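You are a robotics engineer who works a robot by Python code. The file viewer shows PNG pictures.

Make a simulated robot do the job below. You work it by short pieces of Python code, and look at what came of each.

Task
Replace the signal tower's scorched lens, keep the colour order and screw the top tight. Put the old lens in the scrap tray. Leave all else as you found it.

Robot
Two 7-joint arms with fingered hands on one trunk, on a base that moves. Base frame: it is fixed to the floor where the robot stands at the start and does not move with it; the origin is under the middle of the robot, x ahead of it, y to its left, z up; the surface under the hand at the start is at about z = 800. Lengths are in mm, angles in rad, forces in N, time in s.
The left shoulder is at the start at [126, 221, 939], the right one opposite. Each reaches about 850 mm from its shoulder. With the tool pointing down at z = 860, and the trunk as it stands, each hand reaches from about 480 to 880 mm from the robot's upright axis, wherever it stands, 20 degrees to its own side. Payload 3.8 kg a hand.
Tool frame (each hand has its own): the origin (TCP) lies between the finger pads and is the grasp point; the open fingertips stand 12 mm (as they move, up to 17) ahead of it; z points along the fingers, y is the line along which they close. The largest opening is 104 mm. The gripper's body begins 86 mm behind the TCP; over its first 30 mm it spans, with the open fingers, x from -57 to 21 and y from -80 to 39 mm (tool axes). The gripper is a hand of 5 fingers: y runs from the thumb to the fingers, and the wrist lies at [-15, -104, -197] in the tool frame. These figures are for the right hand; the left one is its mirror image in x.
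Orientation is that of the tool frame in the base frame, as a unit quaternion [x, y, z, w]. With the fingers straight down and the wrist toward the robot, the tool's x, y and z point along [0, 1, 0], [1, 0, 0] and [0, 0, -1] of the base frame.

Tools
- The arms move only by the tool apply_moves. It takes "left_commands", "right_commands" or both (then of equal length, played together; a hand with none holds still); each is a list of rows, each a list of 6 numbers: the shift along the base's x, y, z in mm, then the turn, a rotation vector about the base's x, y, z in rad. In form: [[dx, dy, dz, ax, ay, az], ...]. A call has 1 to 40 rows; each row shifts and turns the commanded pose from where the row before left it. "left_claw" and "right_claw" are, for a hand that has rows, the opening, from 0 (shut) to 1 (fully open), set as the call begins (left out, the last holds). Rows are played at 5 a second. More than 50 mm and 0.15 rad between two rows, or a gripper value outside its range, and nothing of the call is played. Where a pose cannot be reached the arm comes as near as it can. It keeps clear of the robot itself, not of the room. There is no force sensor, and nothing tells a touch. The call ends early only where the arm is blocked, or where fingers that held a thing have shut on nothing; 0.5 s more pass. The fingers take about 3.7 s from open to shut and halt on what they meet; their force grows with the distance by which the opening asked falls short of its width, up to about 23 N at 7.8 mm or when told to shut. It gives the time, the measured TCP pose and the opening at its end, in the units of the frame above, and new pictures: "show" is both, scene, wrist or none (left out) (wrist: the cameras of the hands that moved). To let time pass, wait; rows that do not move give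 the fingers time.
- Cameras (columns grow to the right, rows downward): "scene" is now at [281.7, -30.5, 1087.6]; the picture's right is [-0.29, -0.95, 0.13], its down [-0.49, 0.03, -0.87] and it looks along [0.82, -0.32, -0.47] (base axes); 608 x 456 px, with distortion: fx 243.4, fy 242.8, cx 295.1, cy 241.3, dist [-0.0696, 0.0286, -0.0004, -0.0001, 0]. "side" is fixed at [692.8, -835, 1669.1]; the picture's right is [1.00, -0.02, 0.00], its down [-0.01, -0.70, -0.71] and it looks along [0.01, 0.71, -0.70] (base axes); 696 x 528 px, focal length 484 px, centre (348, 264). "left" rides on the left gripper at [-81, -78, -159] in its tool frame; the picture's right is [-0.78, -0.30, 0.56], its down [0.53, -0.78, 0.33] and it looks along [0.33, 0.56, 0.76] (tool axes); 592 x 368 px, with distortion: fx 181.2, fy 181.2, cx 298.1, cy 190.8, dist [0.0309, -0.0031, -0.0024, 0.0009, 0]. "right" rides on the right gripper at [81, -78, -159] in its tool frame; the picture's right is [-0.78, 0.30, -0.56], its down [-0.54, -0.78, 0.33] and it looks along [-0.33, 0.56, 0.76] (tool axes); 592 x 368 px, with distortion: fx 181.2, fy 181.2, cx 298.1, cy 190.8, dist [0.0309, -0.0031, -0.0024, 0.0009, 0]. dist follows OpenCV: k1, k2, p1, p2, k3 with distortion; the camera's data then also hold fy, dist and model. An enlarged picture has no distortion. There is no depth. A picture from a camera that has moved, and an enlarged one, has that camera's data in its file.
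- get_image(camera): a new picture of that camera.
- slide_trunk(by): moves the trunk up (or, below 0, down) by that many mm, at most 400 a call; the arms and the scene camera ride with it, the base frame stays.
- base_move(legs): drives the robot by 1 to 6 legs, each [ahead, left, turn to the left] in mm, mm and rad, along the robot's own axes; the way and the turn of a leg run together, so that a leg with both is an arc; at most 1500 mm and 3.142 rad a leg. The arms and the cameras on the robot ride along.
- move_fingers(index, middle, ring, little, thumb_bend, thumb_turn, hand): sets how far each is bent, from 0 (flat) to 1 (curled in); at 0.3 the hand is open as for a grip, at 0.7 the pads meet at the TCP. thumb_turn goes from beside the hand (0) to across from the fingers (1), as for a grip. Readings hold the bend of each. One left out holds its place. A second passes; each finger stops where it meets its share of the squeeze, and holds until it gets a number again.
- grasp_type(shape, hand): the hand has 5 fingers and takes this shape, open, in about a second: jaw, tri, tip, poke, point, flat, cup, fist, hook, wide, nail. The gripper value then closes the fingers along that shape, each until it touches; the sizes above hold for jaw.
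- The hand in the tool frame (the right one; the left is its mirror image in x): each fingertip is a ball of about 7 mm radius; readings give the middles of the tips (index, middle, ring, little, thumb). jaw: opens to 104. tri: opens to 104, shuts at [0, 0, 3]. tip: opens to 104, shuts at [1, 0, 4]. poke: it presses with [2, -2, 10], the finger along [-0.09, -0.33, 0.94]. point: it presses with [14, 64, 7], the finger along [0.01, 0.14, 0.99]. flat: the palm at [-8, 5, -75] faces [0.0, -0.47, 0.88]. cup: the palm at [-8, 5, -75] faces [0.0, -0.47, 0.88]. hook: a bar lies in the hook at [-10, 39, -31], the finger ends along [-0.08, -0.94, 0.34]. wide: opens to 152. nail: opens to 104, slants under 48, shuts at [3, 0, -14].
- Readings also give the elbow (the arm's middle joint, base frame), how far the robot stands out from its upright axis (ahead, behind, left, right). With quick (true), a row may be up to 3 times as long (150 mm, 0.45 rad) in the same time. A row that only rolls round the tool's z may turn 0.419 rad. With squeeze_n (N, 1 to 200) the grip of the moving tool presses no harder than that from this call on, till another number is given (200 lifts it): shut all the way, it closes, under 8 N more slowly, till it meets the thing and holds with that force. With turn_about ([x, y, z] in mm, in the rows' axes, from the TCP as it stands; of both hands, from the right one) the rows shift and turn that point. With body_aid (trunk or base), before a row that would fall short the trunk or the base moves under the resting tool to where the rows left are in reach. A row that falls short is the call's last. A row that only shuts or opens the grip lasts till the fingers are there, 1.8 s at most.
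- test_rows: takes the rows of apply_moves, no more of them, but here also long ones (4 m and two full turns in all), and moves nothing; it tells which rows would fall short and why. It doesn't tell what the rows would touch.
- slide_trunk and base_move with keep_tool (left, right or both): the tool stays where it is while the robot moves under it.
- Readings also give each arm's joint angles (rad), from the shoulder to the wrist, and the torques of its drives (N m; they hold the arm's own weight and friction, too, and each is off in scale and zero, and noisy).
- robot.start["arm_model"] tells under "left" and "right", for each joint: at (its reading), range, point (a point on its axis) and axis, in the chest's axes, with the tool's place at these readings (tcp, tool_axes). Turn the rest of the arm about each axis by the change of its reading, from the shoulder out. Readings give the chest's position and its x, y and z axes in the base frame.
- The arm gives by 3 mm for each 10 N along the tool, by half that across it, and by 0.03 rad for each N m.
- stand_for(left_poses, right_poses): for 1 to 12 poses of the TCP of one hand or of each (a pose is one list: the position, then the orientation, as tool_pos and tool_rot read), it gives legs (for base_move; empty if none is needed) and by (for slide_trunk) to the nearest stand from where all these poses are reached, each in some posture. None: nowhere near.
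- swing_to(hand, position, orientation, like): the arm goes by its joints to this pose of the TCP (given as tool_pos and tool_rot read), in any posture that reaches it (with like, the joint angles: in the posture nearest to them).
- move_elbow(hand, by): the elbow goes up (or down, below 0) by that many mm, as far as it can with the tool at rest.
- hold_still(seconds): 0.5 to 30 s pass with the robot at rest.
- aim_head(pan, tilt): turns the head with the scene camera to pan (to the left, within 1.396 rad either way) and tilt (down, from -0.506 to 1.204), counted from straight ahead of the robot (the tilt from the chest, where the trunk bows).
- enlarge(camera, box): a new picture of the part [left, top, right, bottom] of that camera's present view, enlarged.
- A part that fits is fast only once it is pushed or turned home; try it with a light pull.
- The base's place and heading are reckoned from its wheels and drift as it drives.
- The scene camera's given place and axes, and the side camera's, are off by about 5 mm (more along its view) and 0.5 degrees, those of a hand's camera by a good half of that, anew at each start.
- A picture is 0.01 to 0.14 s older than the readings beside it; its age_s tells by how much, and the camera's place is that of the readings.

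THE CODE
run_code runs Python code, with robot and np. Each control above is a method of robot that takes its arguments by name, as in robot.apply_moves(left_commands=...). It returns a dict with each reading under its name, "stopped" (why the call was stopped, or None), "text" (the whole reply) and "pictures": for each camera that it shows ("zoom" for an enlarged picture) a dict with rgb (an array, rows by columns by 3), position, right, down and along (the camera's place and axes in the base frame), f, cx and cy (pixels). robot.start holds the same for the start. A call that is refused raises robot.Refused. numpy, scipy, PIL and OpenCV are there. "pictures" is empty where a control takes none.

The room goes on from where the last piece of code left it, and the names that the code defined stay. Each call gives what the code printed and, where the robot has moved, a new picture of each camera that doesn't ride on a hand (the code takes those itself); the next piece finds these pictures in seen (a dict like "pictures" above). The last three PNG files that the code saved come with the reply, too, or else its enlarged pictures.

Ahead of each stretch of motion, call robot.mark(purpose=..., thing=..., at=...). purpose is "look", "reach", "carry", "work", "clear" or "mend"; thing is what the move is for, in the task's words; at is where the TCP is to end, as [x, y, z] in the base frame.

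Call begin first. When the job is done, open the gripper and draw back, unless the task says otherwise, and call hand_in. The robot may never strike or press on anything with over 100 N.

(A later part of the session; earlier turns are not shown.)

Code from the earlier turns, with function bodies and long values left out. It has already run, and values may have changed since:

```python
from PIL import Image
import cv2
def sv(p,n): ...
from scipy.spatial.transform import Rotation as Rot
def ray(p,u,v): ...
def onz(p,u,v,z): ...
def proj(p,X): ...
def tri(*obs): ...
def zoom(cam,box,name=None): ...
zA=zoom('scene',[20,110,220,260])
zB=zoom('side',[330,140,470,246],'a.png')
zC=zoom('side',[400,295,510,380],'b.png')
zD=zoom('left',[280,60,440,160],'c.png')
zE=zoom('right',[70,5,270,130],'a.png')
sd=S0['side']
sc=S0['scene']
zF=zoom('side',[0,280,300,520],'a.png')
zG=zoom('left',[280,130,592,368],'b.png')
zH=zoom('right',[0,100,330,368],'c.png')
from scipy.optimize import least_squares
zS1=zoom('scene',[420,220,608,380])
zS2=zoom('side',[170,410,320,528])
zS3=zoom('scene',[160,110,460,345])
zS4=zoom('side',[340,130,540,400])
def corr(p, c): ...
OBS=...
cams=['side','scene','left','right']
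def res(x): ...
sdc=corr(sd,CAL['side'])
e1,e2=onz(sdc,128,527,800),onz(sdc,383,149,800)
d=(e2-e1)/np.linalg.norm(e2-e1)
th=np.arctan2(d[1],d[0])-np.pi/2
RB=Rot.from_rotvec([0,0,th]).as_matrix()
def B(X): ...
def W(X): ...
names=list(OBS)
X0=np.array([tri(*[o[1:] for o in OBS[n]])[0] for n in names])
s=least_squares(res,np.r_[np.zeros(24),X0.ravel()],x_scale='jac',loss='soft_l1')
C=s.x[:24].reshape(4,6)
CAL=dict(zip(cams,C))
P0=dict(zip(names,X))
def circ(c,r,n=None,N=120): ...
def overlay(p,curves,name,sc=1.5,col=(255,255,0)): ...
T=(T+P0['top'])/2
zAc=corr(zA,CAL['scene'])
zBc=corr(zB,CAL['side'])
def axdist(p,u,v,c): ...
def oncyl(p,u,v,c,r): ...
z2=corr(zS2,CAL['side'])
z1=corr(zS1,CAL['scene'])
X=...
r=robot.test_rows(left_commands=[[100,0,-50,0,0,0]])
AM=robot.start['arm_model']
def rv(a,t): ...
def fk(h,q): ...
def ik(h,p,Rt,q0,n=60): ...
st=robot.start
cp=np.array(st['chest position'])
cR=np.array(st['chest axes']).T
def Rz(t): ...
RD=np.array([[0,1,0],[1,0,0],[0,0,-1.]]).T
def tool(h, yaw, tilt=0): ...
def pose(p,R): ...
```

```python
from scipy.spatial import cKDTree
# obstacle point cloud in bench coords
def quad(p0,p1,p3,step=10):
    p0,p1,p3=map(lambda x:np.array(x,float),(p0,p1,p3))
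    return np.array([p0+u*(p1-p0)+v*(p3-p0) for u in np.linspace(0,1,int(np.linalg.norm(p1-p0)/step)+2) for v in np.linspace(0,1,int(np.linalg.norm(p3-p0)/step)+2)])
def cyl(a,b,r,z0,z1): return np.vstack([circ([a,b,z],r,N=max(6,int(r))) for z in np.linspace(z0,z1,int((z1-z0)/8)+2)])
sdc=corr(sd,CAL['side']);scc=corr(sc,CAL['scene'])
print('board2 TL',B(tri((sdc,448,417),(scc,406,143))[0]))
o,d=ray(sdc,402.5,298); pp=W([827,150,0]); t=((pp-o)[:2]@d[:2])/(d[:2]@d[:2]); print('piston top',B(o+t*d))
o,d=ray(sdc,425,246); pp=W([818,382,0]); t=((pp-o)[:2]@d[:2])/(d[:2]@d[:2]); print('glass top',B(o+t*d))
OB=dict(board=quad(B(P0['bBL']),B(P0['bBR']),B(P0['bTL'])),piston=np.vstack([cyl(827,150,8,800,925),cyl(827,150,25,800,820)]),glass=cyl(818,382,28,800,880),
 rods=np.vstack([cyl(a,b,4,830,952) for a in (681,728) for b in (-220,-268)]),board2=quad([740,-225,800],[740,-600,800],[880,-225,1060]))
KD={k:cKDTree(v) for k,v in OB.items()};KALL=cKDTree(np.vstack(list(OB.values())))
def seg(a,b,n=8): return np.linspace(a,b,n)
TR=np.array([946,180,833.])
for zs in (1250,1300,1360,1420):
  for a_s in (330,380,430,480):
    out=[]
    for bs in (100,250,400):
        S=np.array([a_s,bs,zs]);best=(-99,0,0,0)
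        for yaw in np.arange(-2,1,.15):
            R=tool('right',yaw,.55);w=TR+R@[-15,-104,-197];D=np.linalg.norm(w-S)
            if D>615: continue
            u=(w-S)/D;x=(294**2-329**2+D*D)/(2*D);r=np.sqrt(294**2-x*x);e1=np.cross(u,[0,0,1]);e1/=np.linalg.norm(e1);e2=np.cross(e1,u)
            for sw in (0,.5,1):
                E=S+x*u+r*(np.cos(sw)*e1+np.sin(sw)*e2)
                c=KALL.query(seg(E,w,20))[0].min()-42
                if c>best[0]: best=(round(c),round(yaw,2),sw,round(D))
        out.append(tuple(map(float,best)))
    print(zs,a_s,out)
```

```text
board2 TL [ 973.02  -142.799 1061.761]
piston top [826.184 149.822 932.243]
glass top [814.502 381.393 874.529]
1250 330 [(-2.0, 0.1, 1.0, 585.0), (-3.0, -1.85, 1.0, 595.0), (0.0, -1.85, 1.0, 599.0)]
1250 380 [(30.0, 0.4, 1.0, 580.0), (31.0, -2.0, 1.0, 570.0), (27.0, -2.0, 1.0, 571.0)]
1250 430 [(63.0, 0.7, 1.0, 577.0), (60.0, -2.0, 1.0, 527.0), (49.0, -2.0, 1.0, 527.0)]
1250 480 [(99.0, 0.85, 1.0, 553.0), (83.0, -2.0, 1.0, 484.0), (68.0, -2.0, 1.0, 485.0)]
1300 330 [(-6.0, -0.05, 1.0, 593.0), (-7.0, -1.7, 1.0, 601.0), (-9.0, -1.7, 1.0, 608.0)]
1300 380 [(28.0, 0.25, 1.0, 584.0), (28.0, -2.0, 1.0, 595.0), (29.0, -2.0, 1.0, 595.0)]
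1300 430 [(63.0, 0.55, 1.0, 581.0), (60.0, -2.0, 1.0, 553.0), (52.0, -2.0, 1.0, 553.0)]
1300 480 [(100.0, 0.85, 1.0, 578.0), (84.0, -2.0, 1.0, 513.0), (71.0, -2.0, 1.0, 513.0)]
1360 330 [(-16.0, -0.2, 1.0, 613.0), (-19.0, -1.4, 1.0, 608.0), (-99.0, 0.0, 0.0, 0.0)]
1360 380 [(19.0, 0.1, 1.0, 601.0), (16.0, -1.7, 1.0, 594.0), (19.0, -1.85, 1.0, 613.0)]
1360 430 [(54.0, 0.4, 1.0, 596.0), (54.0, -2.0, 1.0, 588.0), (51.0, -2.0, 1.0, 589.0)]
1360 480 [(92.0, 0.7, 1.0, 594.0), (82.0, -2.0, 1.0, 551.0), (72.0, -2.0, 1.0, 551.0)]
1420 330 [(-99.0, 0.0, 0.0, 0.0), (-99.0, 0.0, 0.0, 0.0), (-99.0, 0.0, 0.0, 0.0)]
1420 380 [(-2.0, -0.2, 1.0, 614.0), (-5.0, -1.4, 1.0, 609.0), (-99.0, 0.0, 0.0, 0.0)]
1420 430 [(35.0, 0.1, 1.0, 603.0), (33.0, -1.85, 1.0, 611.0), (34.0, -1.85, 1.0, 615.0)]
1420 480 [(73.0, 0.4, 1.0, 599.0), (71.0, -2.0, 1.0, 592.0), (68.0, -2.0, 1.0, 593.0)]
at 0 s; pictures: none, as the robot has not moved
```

```python
def show(r,hs=('left','right')):
    global L
    L=r
    print('t',r['clock'],'stopped',r['stopped'])
    for h in hs: print(h,'pos',r[h+'_tool_pos'],'B',B(r[h+'_tool_pos']).round(1),'rot',r[h+'_tool_rot'],'w',r[h+'_grip_width'],'\n  q',r[h+'_joint angles'],'elbowB',B(r[h+'_elbow']).round(0),'\n  tq',r[h+'_joint torques'],'bend',r[h+'_bend'],'\n  tips',r[h+'_fingertips'])
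    print('chest',r['chest position'],'base',r['robot x, y, heading'])
robot.mark(purpose='reach',thing="signal tower's top",at=[833,187,1030])
r=robot.slide_trunk(by=320,keep_tool='both'); L=r; print(r['text'])
```

```text
clock: 5.5
left_tool_pos: [513.7, 303.7, 1140.1]
left_tool_rot: [0.708, 0.707, 0.0, 0.0]
left_grip_width: 103.8
left_shape: jaw
left_bend: [0.3, 0.3, 0.3, 0.3, 0.3, 0.97]
left_fingertips: [[-6.3, 57.5, 2.5], [10.7, 59.0, 3.5], [28.1, 59.3, 0.2], [43.7, 56.7, -19.8], [-0.3, -59.8, 1.6]]
left_joint angles: [1.738, 1.271, -1.627, 1.913, 1.229, -1.127, 0.724]
left_joint torques: [11.85, -0.84, 8.79, -0.19, -0.4, 0.56, -0.04]
left_elbow: [130.8, 490.5, 1316.0]
right_tool_pos: [561.5, -162.4, 1202.4]
right_tool_rot: [0.708, 0.707, 0.0, -0.001]
right_grip_width: 103.8
right_shape: jaw
right_bend: [0.3, 0.3, 0.3, 0.3, 0.3, 0.97]
right_fingertips: [[6.1, 58.1, 2.3], [-10.9, 59.3, 3.9], [-27.3, 59.1, -0.2], [-42.6, 56.4, -19.9], [0.1, -58.5, 2.4]]
right_joint angles: [1.737, 0.81, -1.47, 1.7, -1.948, 1.356, -2.229]
right_joint torques: [15.33, 0.51, 8.25, -0.06, -0.66, -0.56, 0.1]
right_elbow: [236.7, -412.5, 1334.4]
trunk travel left (down, up): [-372.0, 85.0]
robot x, y, heading: [0.4, 0.9, 0.001]
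stands out: [638.0, 316.0, 558.0, 482.0]
chest position: [-23.5, 1.1, 1300.5]
chest axes: [[0.9998, 0.0, -0.021], [0.0, 1.0, -0.0001], [0.021, 0.0001, 0.9998]]
head pan, tilt: [-0.326, 0.087]
at 5 s; pictures: scene, side
```

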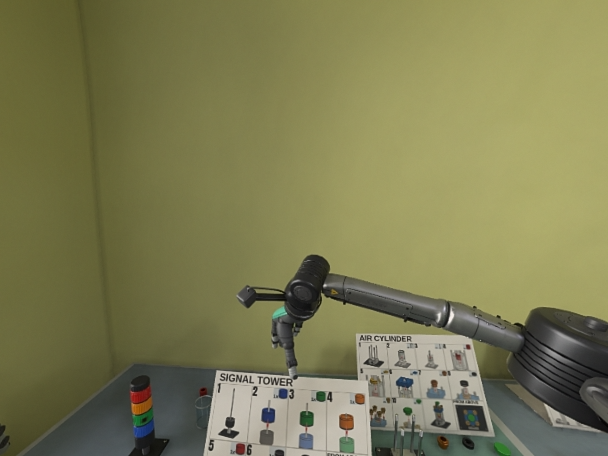

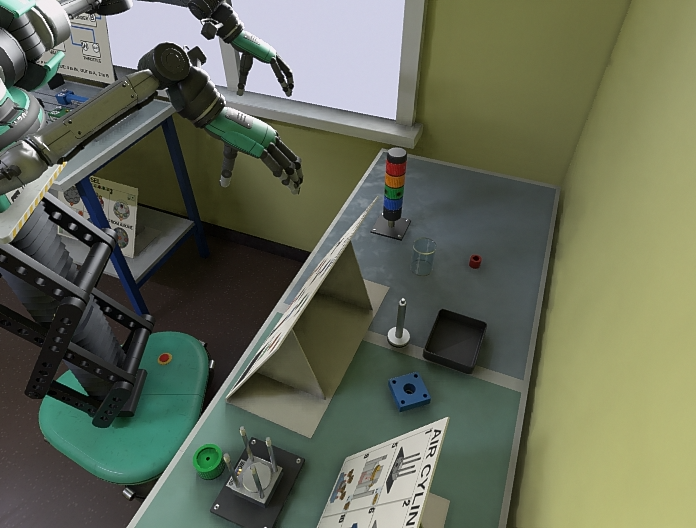

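```python
robot.mark(purpose='look',thing="signal tower and scrap tray",at=L['right_tool_pos'])
r=robot.aim_head(pan=-0.2,tilt=0.8); L=r
sc1=r['pictures']['scene']; print({a:b for a,b in sc1.items() if a!='rgb'})
for n,(u,v,z) in dict(b1=(205,350,240),b2=(209,380,240),b3=(140,484,230),b4=(100,478,230),b5=(41,430,230),w1=(131,492,190),w2=(211,368,190),ob=(52,188,800),ob2=(165,102,800),obleg=(150,322,0)).items():
    X=onz(sdc,u,v,z);print(n,X,B(X))
def ony(p,u,v,y):
    o,d=ray(p,u,v); return o+d*(y-o[1])/d[1]
print('scissor',ony(sdc,118,238,110),ony(sdc,154,320,110),ony(sdc,72,330,-110),ony(sdc,64,166,130),ony(sdc,10,242,-130))
zoom('side',[0,60,220,280],'a.png')
```

```text
{'position': array([  90.4,  -16.6, 1431.2]), 'right': array([-0.2  , -0.98 ,  0.004]), 'down': array([-0.718,  0.144, -0.681]), 'along': array([ 0.667, -0.14 , -0.732]), 'f': 243.4, 'cx': 295.1, 'cy': 241.3, 'fy': 242.8, 'dist': array([-0.07 ,  0.029, -0.   , -0.   ,  0.   ]), 'model': 'radial', 'age_s': 0.038}
b1 [210.256 182.267 240.   ] [120.964 250.592 240.   ]
b2 [247.164  59.721 240.   ] [203.354 152.655 240.   ]
b3 [ 109.173 -276.052  230.   ] [ 209.502 -210.315  230.   ]
b4 [ -11.946 -257.103  230.   ] [  90.771 -240.843  230.   ]
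b5 [-246.959 -105.873  230.   ] [-184.902 -194.959  230.   ]
w1 [  73.152 -283.09   190.   ] [ 179.207 -231.032  190.   ]
w2 [229.548 140.02  190.   ] [155.4   219.428 190.   ]
ob [-174.417  381.067  800.   ] [-310.978  280.938  800.   ]
ob2 [ 25.247 938.366 800.   ] [-348.151  871.757  800.   ]
obleg [-138.624  504.281    0.   ] [-326.866  408.259    0.   ]
scissor [121.136 110.    835.903] [121.134 110.    500.639] [  49.902 -110.     737.965] [  57.957  130.    1040.456] [  57.391 -130.    1039.117]
at 7 s; pictures: scene, side, a.png
```

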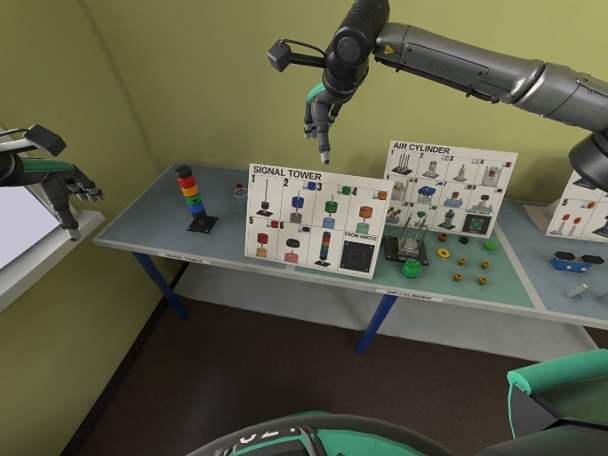

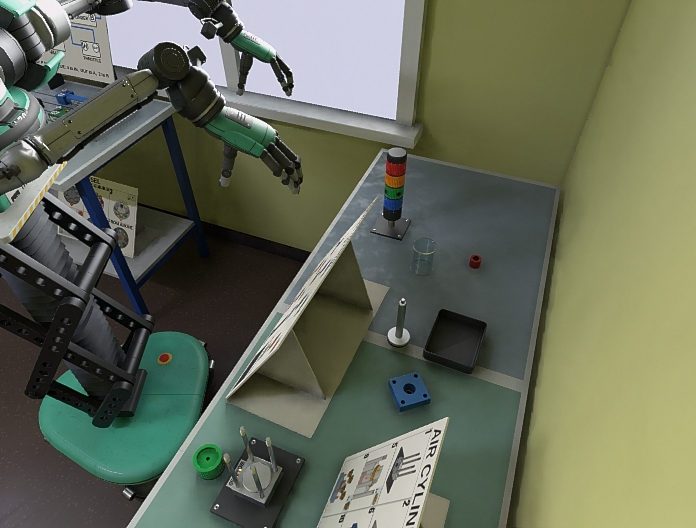

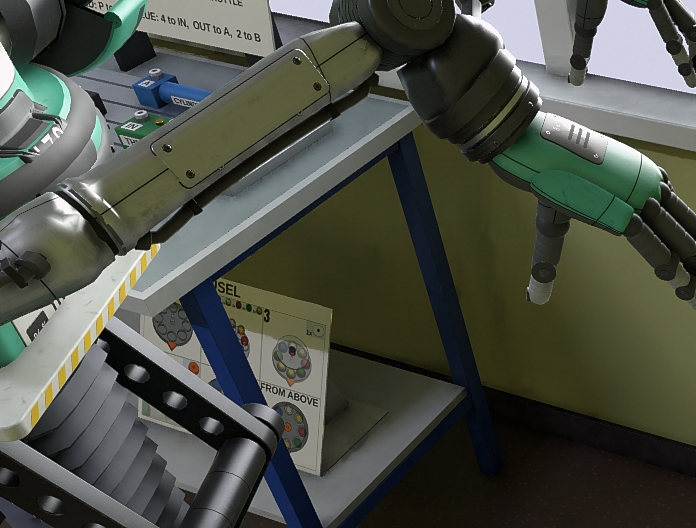

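```python
def line_az(*obs):
    A=np.zeros((2,2));b=np.zeros(2)
    for o_ in obs:
        o,d=ray(*o_);o=B(o)[[0,2]];d=B(d)[[0,2]];d/=np.linalg.norm(d);M=np.eye(2)-np.outer(d,d);A+=M;b+=M@o
    return np.linalg.solve(A,b)
sc1c=corr(sc1,CAL['scene'])
print('shelf',line_az((corr(zG,CAL['left']),400,96),(scc,200,416),(sc1c,270,311)),'bench edge',line_az((sdc,128,527),(sc1c,230,266)))
def chest_at(a,b,psi):
    R=Rz(psi);return np.array([a,b,0])+R@[-24,0,1300.5],R@rv([0,1,0],0.021)
def solve(h,p,R,ch,q0):
    q,ok=ik(h,ch[1].T@(np.array(p)-ch[0]),ch[1].T@R,q0)
    pts=fk(h,q)[2]@ch[1].T+ch[0]
    return q,ok,pts
def clear(h,p,R,pts):
    sx=1 if h=='right' else -1
    return round(min(KALL.query(seg(pts[3],pts[5],20))[0].min()-42,KALL.query(pts[3])[0]-60,KALL.query(np.array(p)+R@[81*sx,-78,-159])[0]-25))
for (a,b,psi) in [(305,250,.7),(305,200,.7),(305,300,.7),(310,250,.5)]:
    ch=chest_at(a,b,psi);print('STAND',a,b,psi)
    q=L['left_joint angles']
    for sg in (1,-1):
        q=L['left_joint angles']
        for yaw in 0.2+sg*np.arange(0,2.6,.5):
            R=tool('left',yaw);q,ok,pts=solve('left',[691,502,1035],R,ch,q);print(' L cap',round(yaw,1),ok,q.round(1),pts[3].round(0))
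    q=L['right_joint angles']
    for n,p,yaw in [('green',[691,502,945],0.3),('above',[691,502,1075],0.3),('overtray',[946,180,1075],0.3),('tray',[946,180,840],0.3),('overspare',[608,-250,1100],-1.57),('spare',[608,-250,838],-1.57)]:
        R=tool('right',yaw,.45);q,ok,pts=solve('right',p,R,ch,q);print(' R',n,ok,q.round(1),pts[3].round(0),clear('right',p,R,pts))
```

```text
shelf [625.79  297.766] bench edge [530.857 787.695]
STAND 305 250 0.7
 L cap 0.2 True [ 1.6  0.4 -1.7  1.8  0.9 -1.   1.1] [ 321.  683. 1288.]
 L cap 0.7 True [ 1.5  0.3 -1.7  1.8  0.8 -1.4  1.6] [ 356.  660. 1282.]
 L cap 1.2 True [ 1.5  0.1 -1.7  1.6  0.9 -1.7  2. ] [ 392.  624. 1270.]
 L cap 1.7 True [ 1.4 -0.  -1.6  1.4  1.  -2.   2.3] [ 420.  584. 1256.]
 L cap 2.2 True [ 1.5 -0.2 -1.7  1.   1.3 -2.   2.7] [ 444.  544. 1282.]
 L cap 2.7 True [ 1.6 -0.4 -1.9  0.6  1.7 -2.   2.9] [ 459.  500. 1289.]
 L cap 0.2 True [ 1.6  0.4 -1.7  1.8  0.9 -1.   1.1] [ 321.  683. 1288.]
 L cap -0.3 True [ 1.6  0.5 -1.8  1.8  1.3 -0.8  0.4] [ 307.  691. 1297.]
 L cap -0.8 True [ 1.5  0.5 -1.7  1.5  1.8 -0.9 -0.5] [ 318.  684. 1279.]
 L cap -1.3 True [ 1.5  0.3 -1.6  1.3  2.1 -1.2 -1.2] [ 354.  658. 1261.]
 L cap -1.8 True [ 1.5  0.1 -1.6  0.9  2.1 -1.6 -1.7] [ 402.  611. 1262.]
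 L cap -2.3 True [ 1.5 -0.2 -1.6  0.5  2.  -1.9 -2.3] [ 446.  536. 1268.]
 R green True [ 1.2  0.8 -1.7  2.  -2.8  1.2 -1. ] [ 737.   82. 1206.] 59
 R above True [ 1.4  0.9 -1.6  2.2 -2.5  1.3 -1.1] [ 750.   74. 1260.] 138
 R overtray True [ 1.3  1.8 -1.5  1.9 -1.5  0.6 -2.5] [ 626. -151. 1309.] 173
 R tray True [ 1.4  1.3 -2.3  1.4 -2.  -0.1 -2. ] [ 703.  -69. 1263.] 63
 R overspare False [-0.2  2.6 -1.7  2.5 -2.9  0.6  0.7] [ 609.  -23. 1525.] 157
 R spare False [ 1.4  2.5 -2.6  2.1 -2.9  1.  -0.3] [ 416. -199. 1321.] 46
STAND 305 200 0.7
 L cap 0.2 True [ 1.6  0.5 -1.7  1.8  1.  -1.   1. ] [ 298.  645. 1291.]
 L cap 0.7 True [ 1.6  0.4 -1.7  1.8  0.9 -1.3  1.5] [ 331.  627. 1287.]
 L cap 1.2 True [ 1.5  0.2 -1.7  1.6  0.9 -1.7  1.9] [ 371.  596. 1277.]
 L cap 1.7 True [ 1.5  0.1 -1.6  1.4  1.  -1.9  2.2] [ 404.  558. 1264.]
 L cap 2.2 True [ 1.5 -0.1 -1.7  1.   1.2 -2.   2.6] [ 432.  517. 1273.]
 L cap 2.7 True [ 1.6 -0.3 -1.9  0.6  1.6 -2.   2.8] [ 454.  466. 1285.]
 L cap 0.2 True [ 1.6  0.5 -1.7  1.8  1.  -1.   1. ] [ 298.  645. 1291.]
 L cap -0.3 True [ 1.6  0.6 -1.8  1.7  1.5 -0.7  0.2] [ 289.  649. 1296.]
 L cap -0.8 True [ 1.5  0.5 -1.6  1.4  1.9 -0.9 -0.7] [ 307.  640. 1274.]
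 L cap -1.3 True [ 1.5  0.3 -1.6  1.1  2.1 -1.3 -1.3] [ 350.  612. 1261.]
 L cap -1.8 True [ 1.5  0.1 -1.6  0.7  2.1 -1.7 -1.8] [ 404.  558. 1264.]
 L cap -2.3 False [ 1.5 -0.3 -1.7  0.1  2.  -2.  -2.5] [ 457.  452. 1269.]
 R green True [ 1.2  0.6 -1.7  1.9 -2.8  1.1 -1. ] [ 733.   79. 1201.] 59
 R above True [ 1.4  0.7 -1.6  2.  -2.5  1.3 -1.1] [ 748.   73. 1257.] 135
 R overtray True [ 1.4  1.7 -1.5  1.9 -1.7  0.6 -2.3] [ 652. -181. 1300.] 172
 R tray True [ 0.9  1.3 -1.7  1.4 -2.2  0.1 -1.9] [ 699. -114. 1233.] 53
 R overspare False [ 0.3  2.6 -1.9  2.5 -2.9  0.7  0.3] [ 526. -142. 1520.] 155
 R spare False [ 1.   1.7 -2.6  2.1 -2.9  1.3  0.7] [ 623. -203. 1291.] 46
STAND 305 300 0.7
 L cap 0.2 True [ 1.6  0.3 -1.7  1.9  0.9 -1.1  1.2] [ 347.  717. 1286.]
 L cap 0.7 True [ 1.5  0.2 -1.7  1.8  0.8 -1.5  1.7] [ 381.  687. 1278.]
 L cap 1.2 True [ 1.5  0.  -1.7  1.6  0.9 -1.8  2.1] [ 412.  647. 1264.]
 L cap 1.7 True [ 1.4 -0.1 -1.6  1.3  1.  -2.   2.4] [ 436.  605. 1257.]
 L cap 2.2 True [ 1.6 -0.3 -1.8  1.   1.4 -2.   2.8] [ 455.  564. 1287.]
 L cap 2.7 False [ 1.6 -0.4 -1.9  0.7  1.8 -2.   3. ] [ 462.  538. 1289.]
 L cap 0.2 True [ 1.6  0.3 -1.7  1.9  0.9 -1.1  1.2] [ 347.  717. 1286.]
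 L cap -0.3 True [ 1.6  0.4 -1.8  1.8  1.2 -0.8  0.5] [ 329.  729. 1297.]
 L cap -0.8 True [ 1.6  0.4 -1.7  1.6  1.8 -0.8 -0.4] [ 334.  725. 1285.]
 L cap -1.3 True [ 1.5  0.3 -1.6  1.3  2.  -1.1 -1.1] [ 363.  701. 1262.]
 L cap -1.8 True [ 1.5  0.1 -1.6  1.   2.1 -1.5 -1.6] [ 406.  655. 1260.]
 L cap -2.3 True [ 1.5 -0.2 -1.6  0.6  2.1 -1.8 -2.1] [ 445.  589. 1266.]
 R green True [ 1.4  0.9 -2.   2.2 -2.9  1.1 -0.8] [ 746.  102. 1248.] 69
 R above True [ 1.7  1.  -1.8  2.4 -2.5  1.2 -1. ] [ 746.   78. 1306.] 167
 R overtray True [ 1.7  1.9 -1.8  1.8 -1.4  0.7 -2.7] [ 598. -118. 1289.] 162
 R tray True [ 1.4  1.4 -2.3  1.4 -2.4 -0.2 -1.6] [ 690.  -38. 1267.] 58
 R overspare False [ 0.3  2.6 -2.   2.4 -2.9  0.7  0.3] [ 522.  -44. 1519.] 158
 R spare False [ 1.4  2.6 -2.5  1.9 -2.9  0.6 -0.4] [ 391. -144. 1322.] 46
STAND 310 250 0.5
 L cap 0.2 True [ 1.6  0.7 -1.8  2.   0.9 -1.1  1.2] [ 347.  715. 1290.]
 L cap 0.7 True [ 1.5  0.6 -1.7  2.   0.8 -1.5  1.7] [ 387.  691. 1282.]
 L cap 1.2 True [ 1.5  0.4 -1.7  1.8  0.9 -1.8  2.1] [ 424.  657. 1268.]
 L cap 1.7 True [ 1.5  0.2 -1.6  1.6  1.1 -2.   2.5] [ 453.  623. 1267.]
 L cap 2.2 True [ 1.6  0.1 -1.8  1.3  1.5 -2.   2.9] [ 475.  593. 1295.]
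 L cap 2.7 True [ 2.  -0.2 -2.6  1.1  2.5 -1.6  3. ] [ 494.  504. 1385.]
 L cap 0.2 True [ 1.6  0.7 -1.8  2.   0.9 -1.1  1.2] [ 347.  715. 1290.]
 L cap -0.3 True [ 1.6  0.8 -1.8  2.   1.2 -0.8  0.5] [ 326.  724. 1301.]
 L cap -0.8 True [ 1.6  0.8 -1.8  1.8  1.8 -0.8 -0.4] [ 335.  721. 1296.]
 L cap -1.3 True [ 1.5  0.6 -1.7  1.5  2.1 -1.1 -1.1] [ 366.  704. 1277.]
 L cap -1.8 True [ 1.5  0.5 -1.6  1.3  2.2 -1.4 -1.6] [ 410.  671. 1271.]
 L cap -2.3 True [ 1.5  0.3 -1.6  1.   2.1 -1.7 -2. ] [ 450.  628. 1273.]
 R green True [ 1.2  0.6 -1.7  1.9 -2.8  1.1 -1.1] [ 704.   67. 1195.] 63
 R above True [ 1.4  0.6 -1.6  2.1 -2.5  1.3 -1.2] [ 720.   62. 1254.] 129
 R overtray True [ 1.4  1.4 -1.6  1.7 -1.6  0.7 -2.5] [ 625. -155. 1290.] 164
 R tray True [ 1.   1.1 -1.6  1.3 -1.3  0.2 -3. ] [ 661.  -95. 1212.] 31
 R overspare False [ 0.5  2.6 -1.8  2.5 -2.9  0.9  0.1] [ 413. -155. 1495.] 170
 R spare False [ 1.7  2.5 -2.6  2.1 -2.9  1.  -0.6] [ 313. -203. 1258.] 46
at 7 s; pictures: none, as the robot has not moved
```

```python
for (a,b,psi) in [(300,250,.7),(300,300,.7),(300,260,.6),(310,250,.5)]:
    ch=chest_at(a,b,psi);print('STAND',a,b,psi)
    q=[1.737,0.81,-1.47,1.7,1.19,-1.356,0.91]
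    for n,p,yaw in [('green',[691,502,945],0.3),('above',[691,502,1075],0.3),('overtray',[946,180,1075],0.3),('tray',[946,180,840],0.3),('overtray',[946,180,1100],0.3),('mid',[800,-50,1130],-.6),('overspare',[608,-250,1100],-1.57),('spare',[608,-250,838],-1.57),('spare',[608,-250,838],-1.9),('mid',[620,100,1100],-.6)]:
        R=tool('right',yaw,.45);q,ok,pts=solve('right',p,R,ch,q);print(' R',n,ok,q.round(1),pts[3].round(0),clear('right',p,R,pts))
```

```text
STAND 300 250 0.7
 R green True [ 1.2  0.8 -1.7  2.   0.3 -1.1  2.1] [ 732.   80. 1206.] 60
 R above True [ 1.4  0.9 -1.6  2.2  0.7 -1.3  2. ] [ 745.   71. 1261.] 138
 R overtray True [ 1.3  1.8 -1.5  1.8  1.6 -0.6  0.6] [ 624. -149. 1308.] 173
 R tray True [ 1.4  1.3 -2.3  1.4  1.1  0.1  1.2] [ 702.  -63. 1265.] 62
 R overtray True [ 2.2  1.8 -2.2  1.8  1.5 -0.9  0.6] [ 617. -149. 1255.] 150
 R mid False [ 1.7  2.6 -1.5  2.4  1.2 -1.2  1.4] [ 399. -197. 1280.] 212
 R overspare False [ 1.7  2.6 -1.5  2.5  1.1 -1.8  2.2] [ 398. -197. 1282.] 211
 R spare False [ 1.4  2.6 -2.6  2.1 -0.  -0.8  3. ] [ 385. -193. 1328.] 46
 R spare False [ 1.5  2.6 -2.6  2.1  0.2 -1.1  3. ] [ 384. -194. 1289.] 33
 R mid False [ 1.2  2.6 -2.6  2.5 -1.8 -1.1  3. ] [ 393. -187. 1373.] 153
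STAND 300 300 0.7
 R green True [ 1.2  1.  -1.7  2.2  0.3 -1.1  2.2] [ 729.   81. 1214.] 63
 R above True [ 1.4  1.  -1.6  2.4  0.6 -1.3  2. ] [ 737.   69. 1266.] 143
 R overtray True [ 1.3  1.9 -1.5  1.8  1.8 -0.6  0.4] [ 601. -113. 1318.] 174
 R tray True [ 0.4  1.4 -1.1  1.4  2.9 -0.2 -0.8] [ 665.  -55. 1240.] 42
 R overtray True [ 0.3  2.1 -0.8  1.8  2.6 -0.4 -0.1] [ 613.  -72. 1425.] 218
 R mid False [ 0.5  2.6 -1.5  2.2  2.9  0.   0.1] [ 497.  -64. 1506.] 153
 R overspare True [-0.4  2.5 -2.   2.4  2.2  0.8  1.7] [ 637.   44. 1508.] 211
 R spare True [ 0.5  1.7 -2.4  1.9  2.9  1.   1.1] [ 615. -104. 1318.] 46
 R spare False [-1.2  1.8 -1.   1.9  2.9  0.8  1.7] [ 681.  -45. 1304.] 33
 R mid False [-1.2  2.4 -1.4  2.5  1.8  2.   1.2] [ 736.  104. 1376.] 195
STAND 300 260 0.6
 R green True [ 1.2  0.7 -1.7  2.   0.3 -1.1  2.1] [ 714.   72. 1201.] 63
 R above True [ 1.4  0.8 -1.6  2.2  0.7 -1.3  2. ] [ 727.   65. 1258.] 133
 R overtray True [ 1.4  1.6 -1.5  1.8  1.6 -0.7  0.6] [ 618. -145. 1297.] 167
 R tray True [ 0.8  1.3 -1.5  1.3  2.1 -0.2  0. ] [ 661.  -86. 1218.] 33
 R overtray True [ 1.5  1.6 -1.5  1.8  1.6 -0.7  0.6] [ 616. -147. 1299.] 180
 R mid False [ 1.6  2.6 -1.6  2.4  1.1 -1.   1.4] [ 353. -195. 1295.] 199
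 R overspare False [ 0.3  2.6 -1.7  2.5  0.4 -0.9  3. ] [ 484. -105. 1518.] 157
 R spare False [ 1.4  2.5 -2.6  2.1 -0.1 -0.8  3. ] [ 362. -197. 1313.] 46
 R spare False [ 1.6  2.5 -2.6  2.1  0.1 -1.1  3. ] [ 355. -195. 1276.] 33
 R mid False [ 1.2  2.6 -2.6  2.5 -1.7 -0.9  3. ] [ 347. -185. 1367.] 175
STAND 310 250 0.5
 R green True [ 1.2  0.6 -1.7  1.9  0.4 -1.1  2. ] [ 704.   67. 1195.] 63
 R above True [ 1.4  0.6 -1.6  2.1  0.7 -1.3  1.9] [ 720.   62. 1254.] 129
 R overtray True [ 1.4  1.4 -1.6  1.7  1.6 -0.7  0.6] [ 625. -155. 1290.] 164
 R tray True [ 1.   1.1 -1.6  1.3  1.9 -0.2  0.2] [ 661.  -95. 1212.] 30
 R overtray True [ 1.7  1.4 -1.7  1.7  1.6 -0.7  0.6] [ 624. -157. 1300.] 181
 R mid True [ 1.7  2.4 -1.6  2.5  1.  -1.1  1.4] [ 365. -222. 1274.] 199
 R overspare False [ 0.9  2.6 -1.6  2.5  0.8 -1.2  2.6] [ 363. -183. 1446.] 158
 R spare False [ 1.4  2.4 -2.6  2.1 -0.1 -0.9  3. ] [ 361. -222. 1307.] 46
 R spare False [ 1.6  2.4 -2.6  2.1  0.2 -1.2  3. ] [ 356. -220. 1274.] 33
 R mid False [ 1.4  2.6 -2.6  2.5 -1.8 -0.7  3. ] [ 305. -202. 1321.] 160
at 7 s; pictures: none, as the robot has not moved
```

```python
def cur(h,r=None):
    r=r or L
    return np.array(r[h+'_tool_pos']),Rot.from_quat(r[h+'_tool_rot']).as_matrix()
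def longrows(p,R,wps):
    rows=[]
    for P,Q in wps:
        rows.append([float(x) for x in np.r_[P-p,Rot.from_matrix(Q@R.T).as_rotvec()]]);p,R=P,Q
    return rows
path=[('pre',[691,400,1120],0.3),('green',[691,502,945],0.3),('above',[691,502,1075],0.3),('m',[880,380,1075],0.3),('overtray',[946,180,1000],0.3),('tray',[946,180,840],0.3),('overtray',[930,150,1120],0.3),('mid',[800,-120,1130],-.3),('overspare',[620,-250,1080],-.9),('spare',[608,-250,838],-.9),('up',[620,-250,1130],-.9),('mid',[790,100,1140],-.3),('above',[691,502,1100],0.3)]
for (a,b,psi) in [(300,250,.7),(300,320,.7),(300,260,.6),(300,320,.6),(310,250,.5),(310,320,.5)]:
    wps=[(Rz(-psi)@(np.array(p)-[a,b,0]),Rz(-psi)@tool('right',y,.45)) for n,p,y in path]
    try: print((a,b,psi),robot.test_rows(right_commands=longrows(*cur('right'),wps))['text'].split('right fingertips')[0])
    except robot.Refused as e: print(e)
rng=np.random.default_rng(0);lim=np.array(AM['right']['range'])
for stn in [(300,260,.6),(300,320,.6)]:
  ch=chest_at(*stn)
  for p in ([608,-250,838],[620,-250,1100]):
    sol=[]
    for i in range(30):
        q,ok,pts=solve('right',p,tool('right',-.9,.45),ch,rng.uniform(lim[:,0],lim[:,1]))
        if ok: sol.append((np.minimum(q-lim[:,0],lim[:,1]-q).min(),q,pts[3]))
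    sol.sort(key=lambda x:-x[0]);print(stn,p)
    for m,q,e in sol[:5]: print('  ',round(m,2),q.round(1),e.round(0))
```

```text
(300, 250, 0.7) right hand would fall short: row 8, 9, 10, 11, 12, 13 (row 8: joint 2 at its end (1 is at the shoulder); short by 82.0 mm and 0.175 rad; another posture of the arm reaches the last pose; with body_aid the robot looks for a place from which the rows are in reach)

(300, 320, 0.7) right hand would fall short: row 1, 2, 6, 7, 8, 9, 10, 11, 12, 13 (row 1: joint 4 at its end (1 is at the shoulder); short by 45.0 mm and 0.122 rad; another posture of the arm reaches the last pose; with body_aid the robot looks for a place from which the rows are in reach)

(300, 260, 0.6) right hand would fall short: row 8, 9, 10, 11, 12, 13 (row 8: joint 2 at its end (1 is at the shoulder); short by 13.0 mm and 0.017 rad; another posture of the arm reaches the last pose; with body_aid the robot looks for a place from which the rows are in reach)

(300, 320, 0.6) right hand would fall short: row 1, 2, 6, 7, 10, 12, 13 (row 1: joint 4 at its end (1 is at the shoulder); short by 24.0 mm and 0.052 rad; another posture of the arm reaches the last pose; with body_aid the robot looks for a place from which the rows are in reach)

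(310, 250, 0.5) right hand would fall short: row 9, 10, 11, 12, 13 (row 9: joint 2 at its end (1 is at the shoulder); short by 203.0 mm and 0.541 rad; another posture of the arm reaches the last pose; with body_aid the robot looks for a place from which the rows are in reach)

(310, 320, 0.5) right hand would fall short: row 1, 6, 7, 9, 10, 11, 12, 13 (row 1: joint 4 at its end (1 is at the shoulder); short by 11.0 mm and 0.017 rad; another posture of the arm reaches the last pose; with body_aid the robot looks for a place from which the rows are in reach)

(300, 260, 0.6) [608, -250, 838]
   0.3 [1.9 1.4 2.3 1.8 2.4 1.3 1.1] [ 620. -143. 1287.]
   0.26 [ 0.3  0.   2.3  1.8 -2.6  1.4  2.5] [ 497.   98. 1013.]
   0.25 [ 1.8  1.4  2.3  1.8 -0.8 -1.3 -2.1] [ 622. -142. 1285.]
   0.13 [-0.5 -0.3  1.6  1.8  1.  -0.9 -0.1] [ 296.   50. 1045.]
   0.13 [-0.5 -0.3  1.6  1.8  1.  -0.9 -0.1] [ 297.   51. 1044.]
(300, 260, 0.6) [620, -250, 1100]
   0.25 [1.9 0.8 1.5 2.3 2.2 1.7 1.7] [ 710.  -11. 1352.]
   0.25 [ 2.1  0.8  1.4  2.3 -1.1 -1.6 -1.5] [ 698.  -16. 1390.]
   0.25 [ 2.7  0.7  1.2  2.3 -1.3 -1.3 -1.7] [ 629.  -33. 1488.]
   0.25 [2.  0.8 1.5 2.3 2.1 1.7 1.6] [ 702.  -14. 1378.]
   0.17 [-0.7  2.4 -1.9  2.3  1.9  1.4  1.5] [ 661.  -26. 1453.]
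(300, 320, 0.6) [608, -250, 838]
   0.41 [-0.1  0.   2.   1.6  0.8 -1.3 -0.4] [ 415.   96. 1012.]
   0.38 [-0.2 -0.   2.   1.6  0.8 -1.2 -0.4] [ 398.   92. 1014.]
   0.33 [-0.8 -0.1  1.4  1.6  1.3 -0.7 -0.1] [ 271.   23. 1092.]
   0.32 [-0.8  1.6 -1.3  1.6  2.3  1.2  1.2] [ 596. -100. 1282.]
   0.31 [-0.4 -0.1  1.7  1.6  1.  -1.  -0.2] [ 336.   72. 1035.]
(300, 320, 0.6) [620, -250, 1100]
   0.49 [2.5 0.9 1.2 2.  1.9 1.4 1.6] [ 656.   -2. 1428.]
   0.48 [2.3 0.9 1.3 2.  2.  1.5 1.7] [ 673.    2. 1400.]
   0.47 [ 2.3  0.9  1.3  2.  -1.1 -1.5 -1.5] [ 674.    2. 1398.]
   0.45 [2.2 0.9 1.3 2.  2.  1.6 1.7] [ 676.    2. 1394.]
   0.42 [-0.6  0.1  2.   2.   1.1 -1.6  0.3] [ 331.   -9. 1075.]
at 7 s; pictures: scene, side
```

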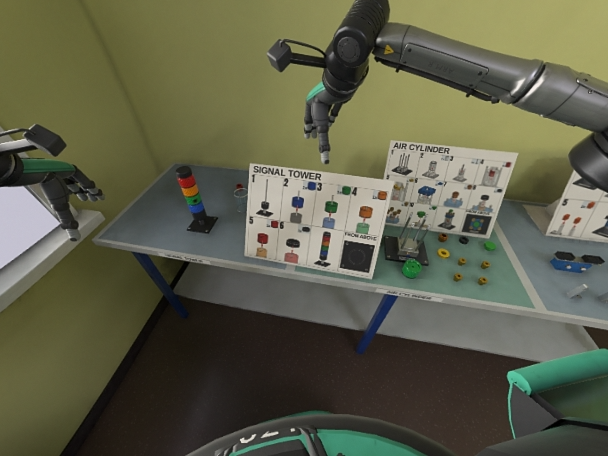

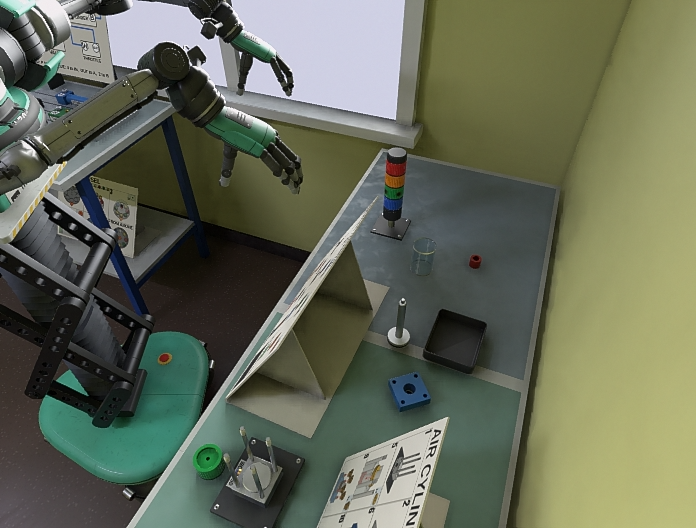

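```python
pA=[('pre',[700,440,1060],0.2),('green',[691,502,945],0.2),('above',[691,502,1075],0.2),('m',[880,380,1075],0.2),('overtray',[946,180,1000],0.2),('tray',[946,180,840],0.2),('overtray',[930,150,1120],0.2)]
def pB(y): return [('overspare',[620,-250,1080],y),('spare',[608,-250,838],y),('up',[600,-250,1100],y),('mid',[680,150,1130],-.2),('above',[691,502,1080],0.2),('green',[691,502,945],0.2)]
def rel(stn,path): 
    a,b,psi=stn;return [(Rz(-psi)@(np.array(p)-[a,b,0]),Rz(-psi)@tool('right',y,.45)) for n,p,y in path]
for SA in [(290,200,.7),(290,230,.8),(280,180,.8)]:
    print(SA,robot.test_rows(right_commands=longrows(*cur('right'),rel(SA,pA)))['text'].split('right fingertips')[0])
SA=(290,200,.7)
for SB in [(260,230,.1),(260,260,0),(230,230,.1),(270,280,-.1)]:
  for y in (-.8,-1.1,-1.57):
    print(SB,y,robot.test_rows(right_commands=longrows(*cur('right'),rel(SA,pA)+rel(SB,pB(y))))['text'].split('right fingertips')[0][:170])
```

```text
(290, 200, 0.7) every row is in reach

(290, 230, 0.8) every row is in reach

(280, 180, 0.8) every row is in reach

(260, 230, 0.1) -0.8 right hand would fall short: row 9, 11, 12, 13 (row 9: joint 3, 5 at its end (1 is at the shoulder); short by 32.0 mm and 0.0 rad; another posture of the arm reaches the 
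(260, 230, 0.1) -1.1 right hand would fall short: row 9, 10, 11, 12, 13 (row 9: joint 2, 3, 5 at its end (1 is at the shoulder); short by 65.0 mm and 0.0 rad; another posture of the arm reach
(260, 230, 0.1) -1.57 right hand would fall short: row 9, 11, 12, 13 (row 9: joint 5 at its end (1 is at the shoulder); short by 58.0 mm and 0.0 rad; another posture of the arm reaches the las
(260, 260, 0) -0.8 right hand would fall short: row 9 (row 9: joint 3, 5 at its end (1 is at the shoulder); short by 37.0 mm and 0.0 rad; another posture of the arm reaches the last pose; w
(260, 260, 0) -1.1 right hand would fall short: row 9, 10, 11 (row 9: joint 3, 5 at its end (1 is at the shoulder); short by 68.0 mm and 0.0 rad; another posture of the arm reaches the last
(260, 260, 0) -1.57 right hand would fall short: row 11, 12 (row 11: joint 4 at its end (1 is at the shoulder); short by 303.0 mm and 1.012 rad; another posture of the arm reaches the last p
(230, 230, 0.1) -0.8 right hand would fall short: row 9 (row 9: joint 3, 5 at its end (1 is at the shoulder); short by 40.0 mm and 0.0 rad; another posture of the arm reaches the last pose; w
(230, 230, 0.1) -1.1 right hand would fall short: row 9, 10, 11 (row 9: joint 3, 5 at its end (1 is at the shoulder); short by 74.0 mm and 0.017 rad; another posture of the arm reaches the la
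(230, 230, 0.1) -1.57 right hand would fall short: row 11 (row 11: joint 4 at its end (1 is at the shoulder); short by 318.0 mm and 1.065 rad; another posture of the arm reaches the last pose;
(270, 280, -0.1) -0.8 right hand would fall short: row 9 (row 9: joint 3, 5 at its end (1 is at the shoulder); short by 44.0 mm and 0.0 rad; another posture of the arm reaches the last pose; w
(270, 280, -0.1) -1.1 right hand would fall short: row 9, 10 (row 9: joint 3, 5 at its end (1 is at the shoulder); short by 62.0 mm and 0.017 rad; another posture of the arm reaches the last p
(270, 280, -0.1) -1.57 every row is in reach
at 7 s; pictures: scene, side
```

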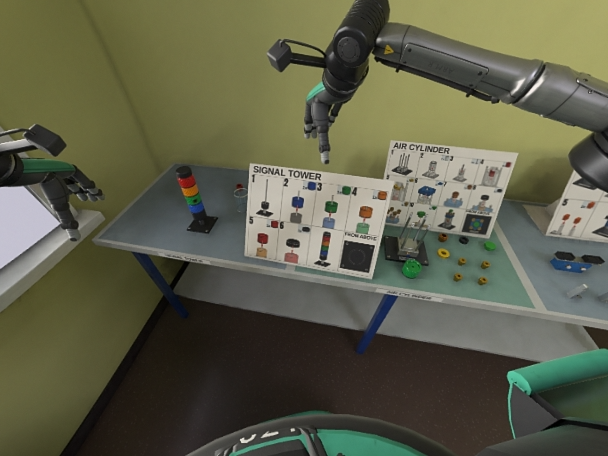

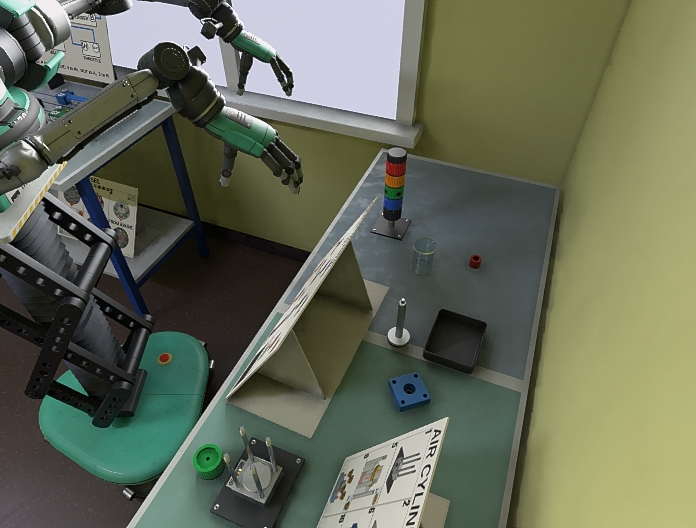

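```python
def leg_to(x,y,hd):
    x0,y0,h0=L['robot x, y, heading'];dt=hd-h0
    v=Rz(-h0-dt/2)@[x-x0,y-y0,0]/np.sinc(dt/2/np.pi)
    return [float(v[0]),float(v[1]),float(dt)]
tg=W([288,210,0]);lg=leg_to(tg[0],tg[1],th+0.75);print(lg)
robot.mark(purpose='reach',thing="signal tower's top",at=[833,187,1035])
r=robot.base_move(legs=[lg]);show(r)
sc2=r['pictures']['scene']
pl=robot.get_image(camera='left')['pictures']['left'];pr=robot.get_image(camera='right')['pictures']['right']
Image.fromarray(np.vstack([pl['rgb'],pr['rgb']])).resize((888,1104)).save('a.png')
```

```text
[357.15828878138547, 17.474225119909434, 0.3421410181630534]
t 10.6 stopped None
left pos [732.5, 527.6, 1142.8] B [ 463.9  774.4 1142.8] rot [0.58, 0.815, -0.001, 0.0] w 103.8 
  q [1.738, 1.271, -1.625, 1.916, 1.229, -1.131, 0.726] elbowB [  54.  657. 1313.] 
  tq [11.37, -1.06, 8.43, -0.22, -0.56, 0.62, 0.04] bend [0.3, 0.3, 0.3, 0.3, 0.3, 0.97] 
  tips [[-6.3, 57.5, 2.5], [10.7, 59.0, 3.5], [28.1, 59.3, 0.2], [43.7, 56.7, -19.8], [-0.3, -59.8, 1.6]]
right pos [929.4, 104.8, 1204.7] B [ 812.1  464.  1204.7] rot [0.58, 0.815, -0.001, 0.0] w 103.8 
  q [1.738, 0.81, -1.47, 1.7, -1.948, 1.358, -2.231] elbowB [ 743.   61. 1338.] 
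  tq [14.83, 0.45, 8.45, -0.27, -0.69, -0.73, 0.09] bend [0.3, 0.3, 0.3, 0.3, 0.3, 0.97] 
  tips [[6.1, 58.1, 2.3], [-10.9, 59.3, 3.9], [-27.3, 59.1, -0.2], [-42.6, 56.4, -19.9], [0.1, -58.5, 2.4]]
chest [324.5, 66.7, 1301.1] base [345.3, 72.9, 0.329]
at 11 s; pictures: scene, side, a.png
```

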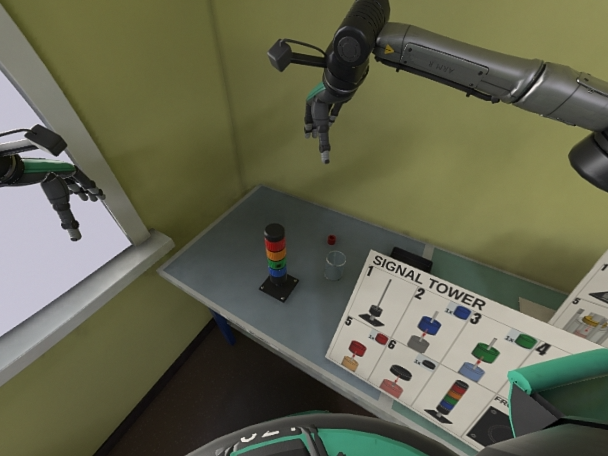

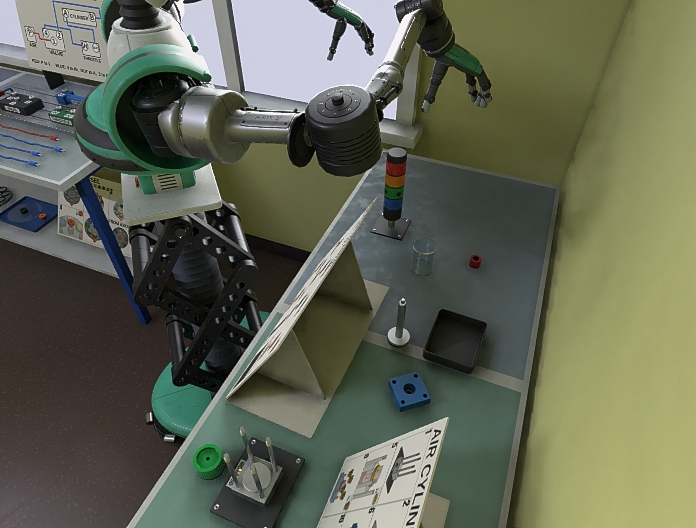

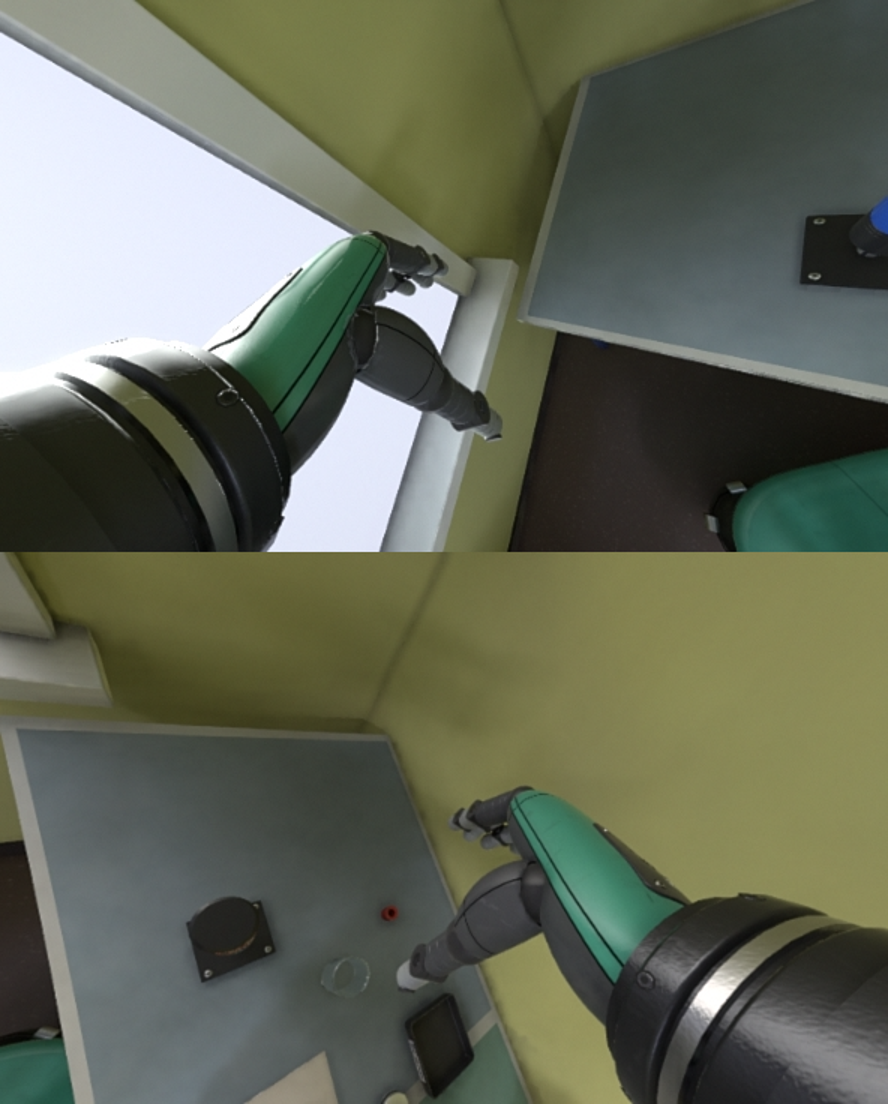

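```python
yA=zoom('scene',[215,215,345,312]);yB=zoom('right',[95,220,215,295]);yC=zoom('right',[230,285,360,368]);yD=zoom('left',[492,130,592,200])
sv(yA,'a.png');Image.fromarray(np.vstack([yB['rgb'],yD['rgb']])).save('b.png');sv(yC,'c.png');print(yB['rgb'].shape)
```

```text
(373, 592, 3)
at 11 s; pictures: a.png, b.png, c.png
```

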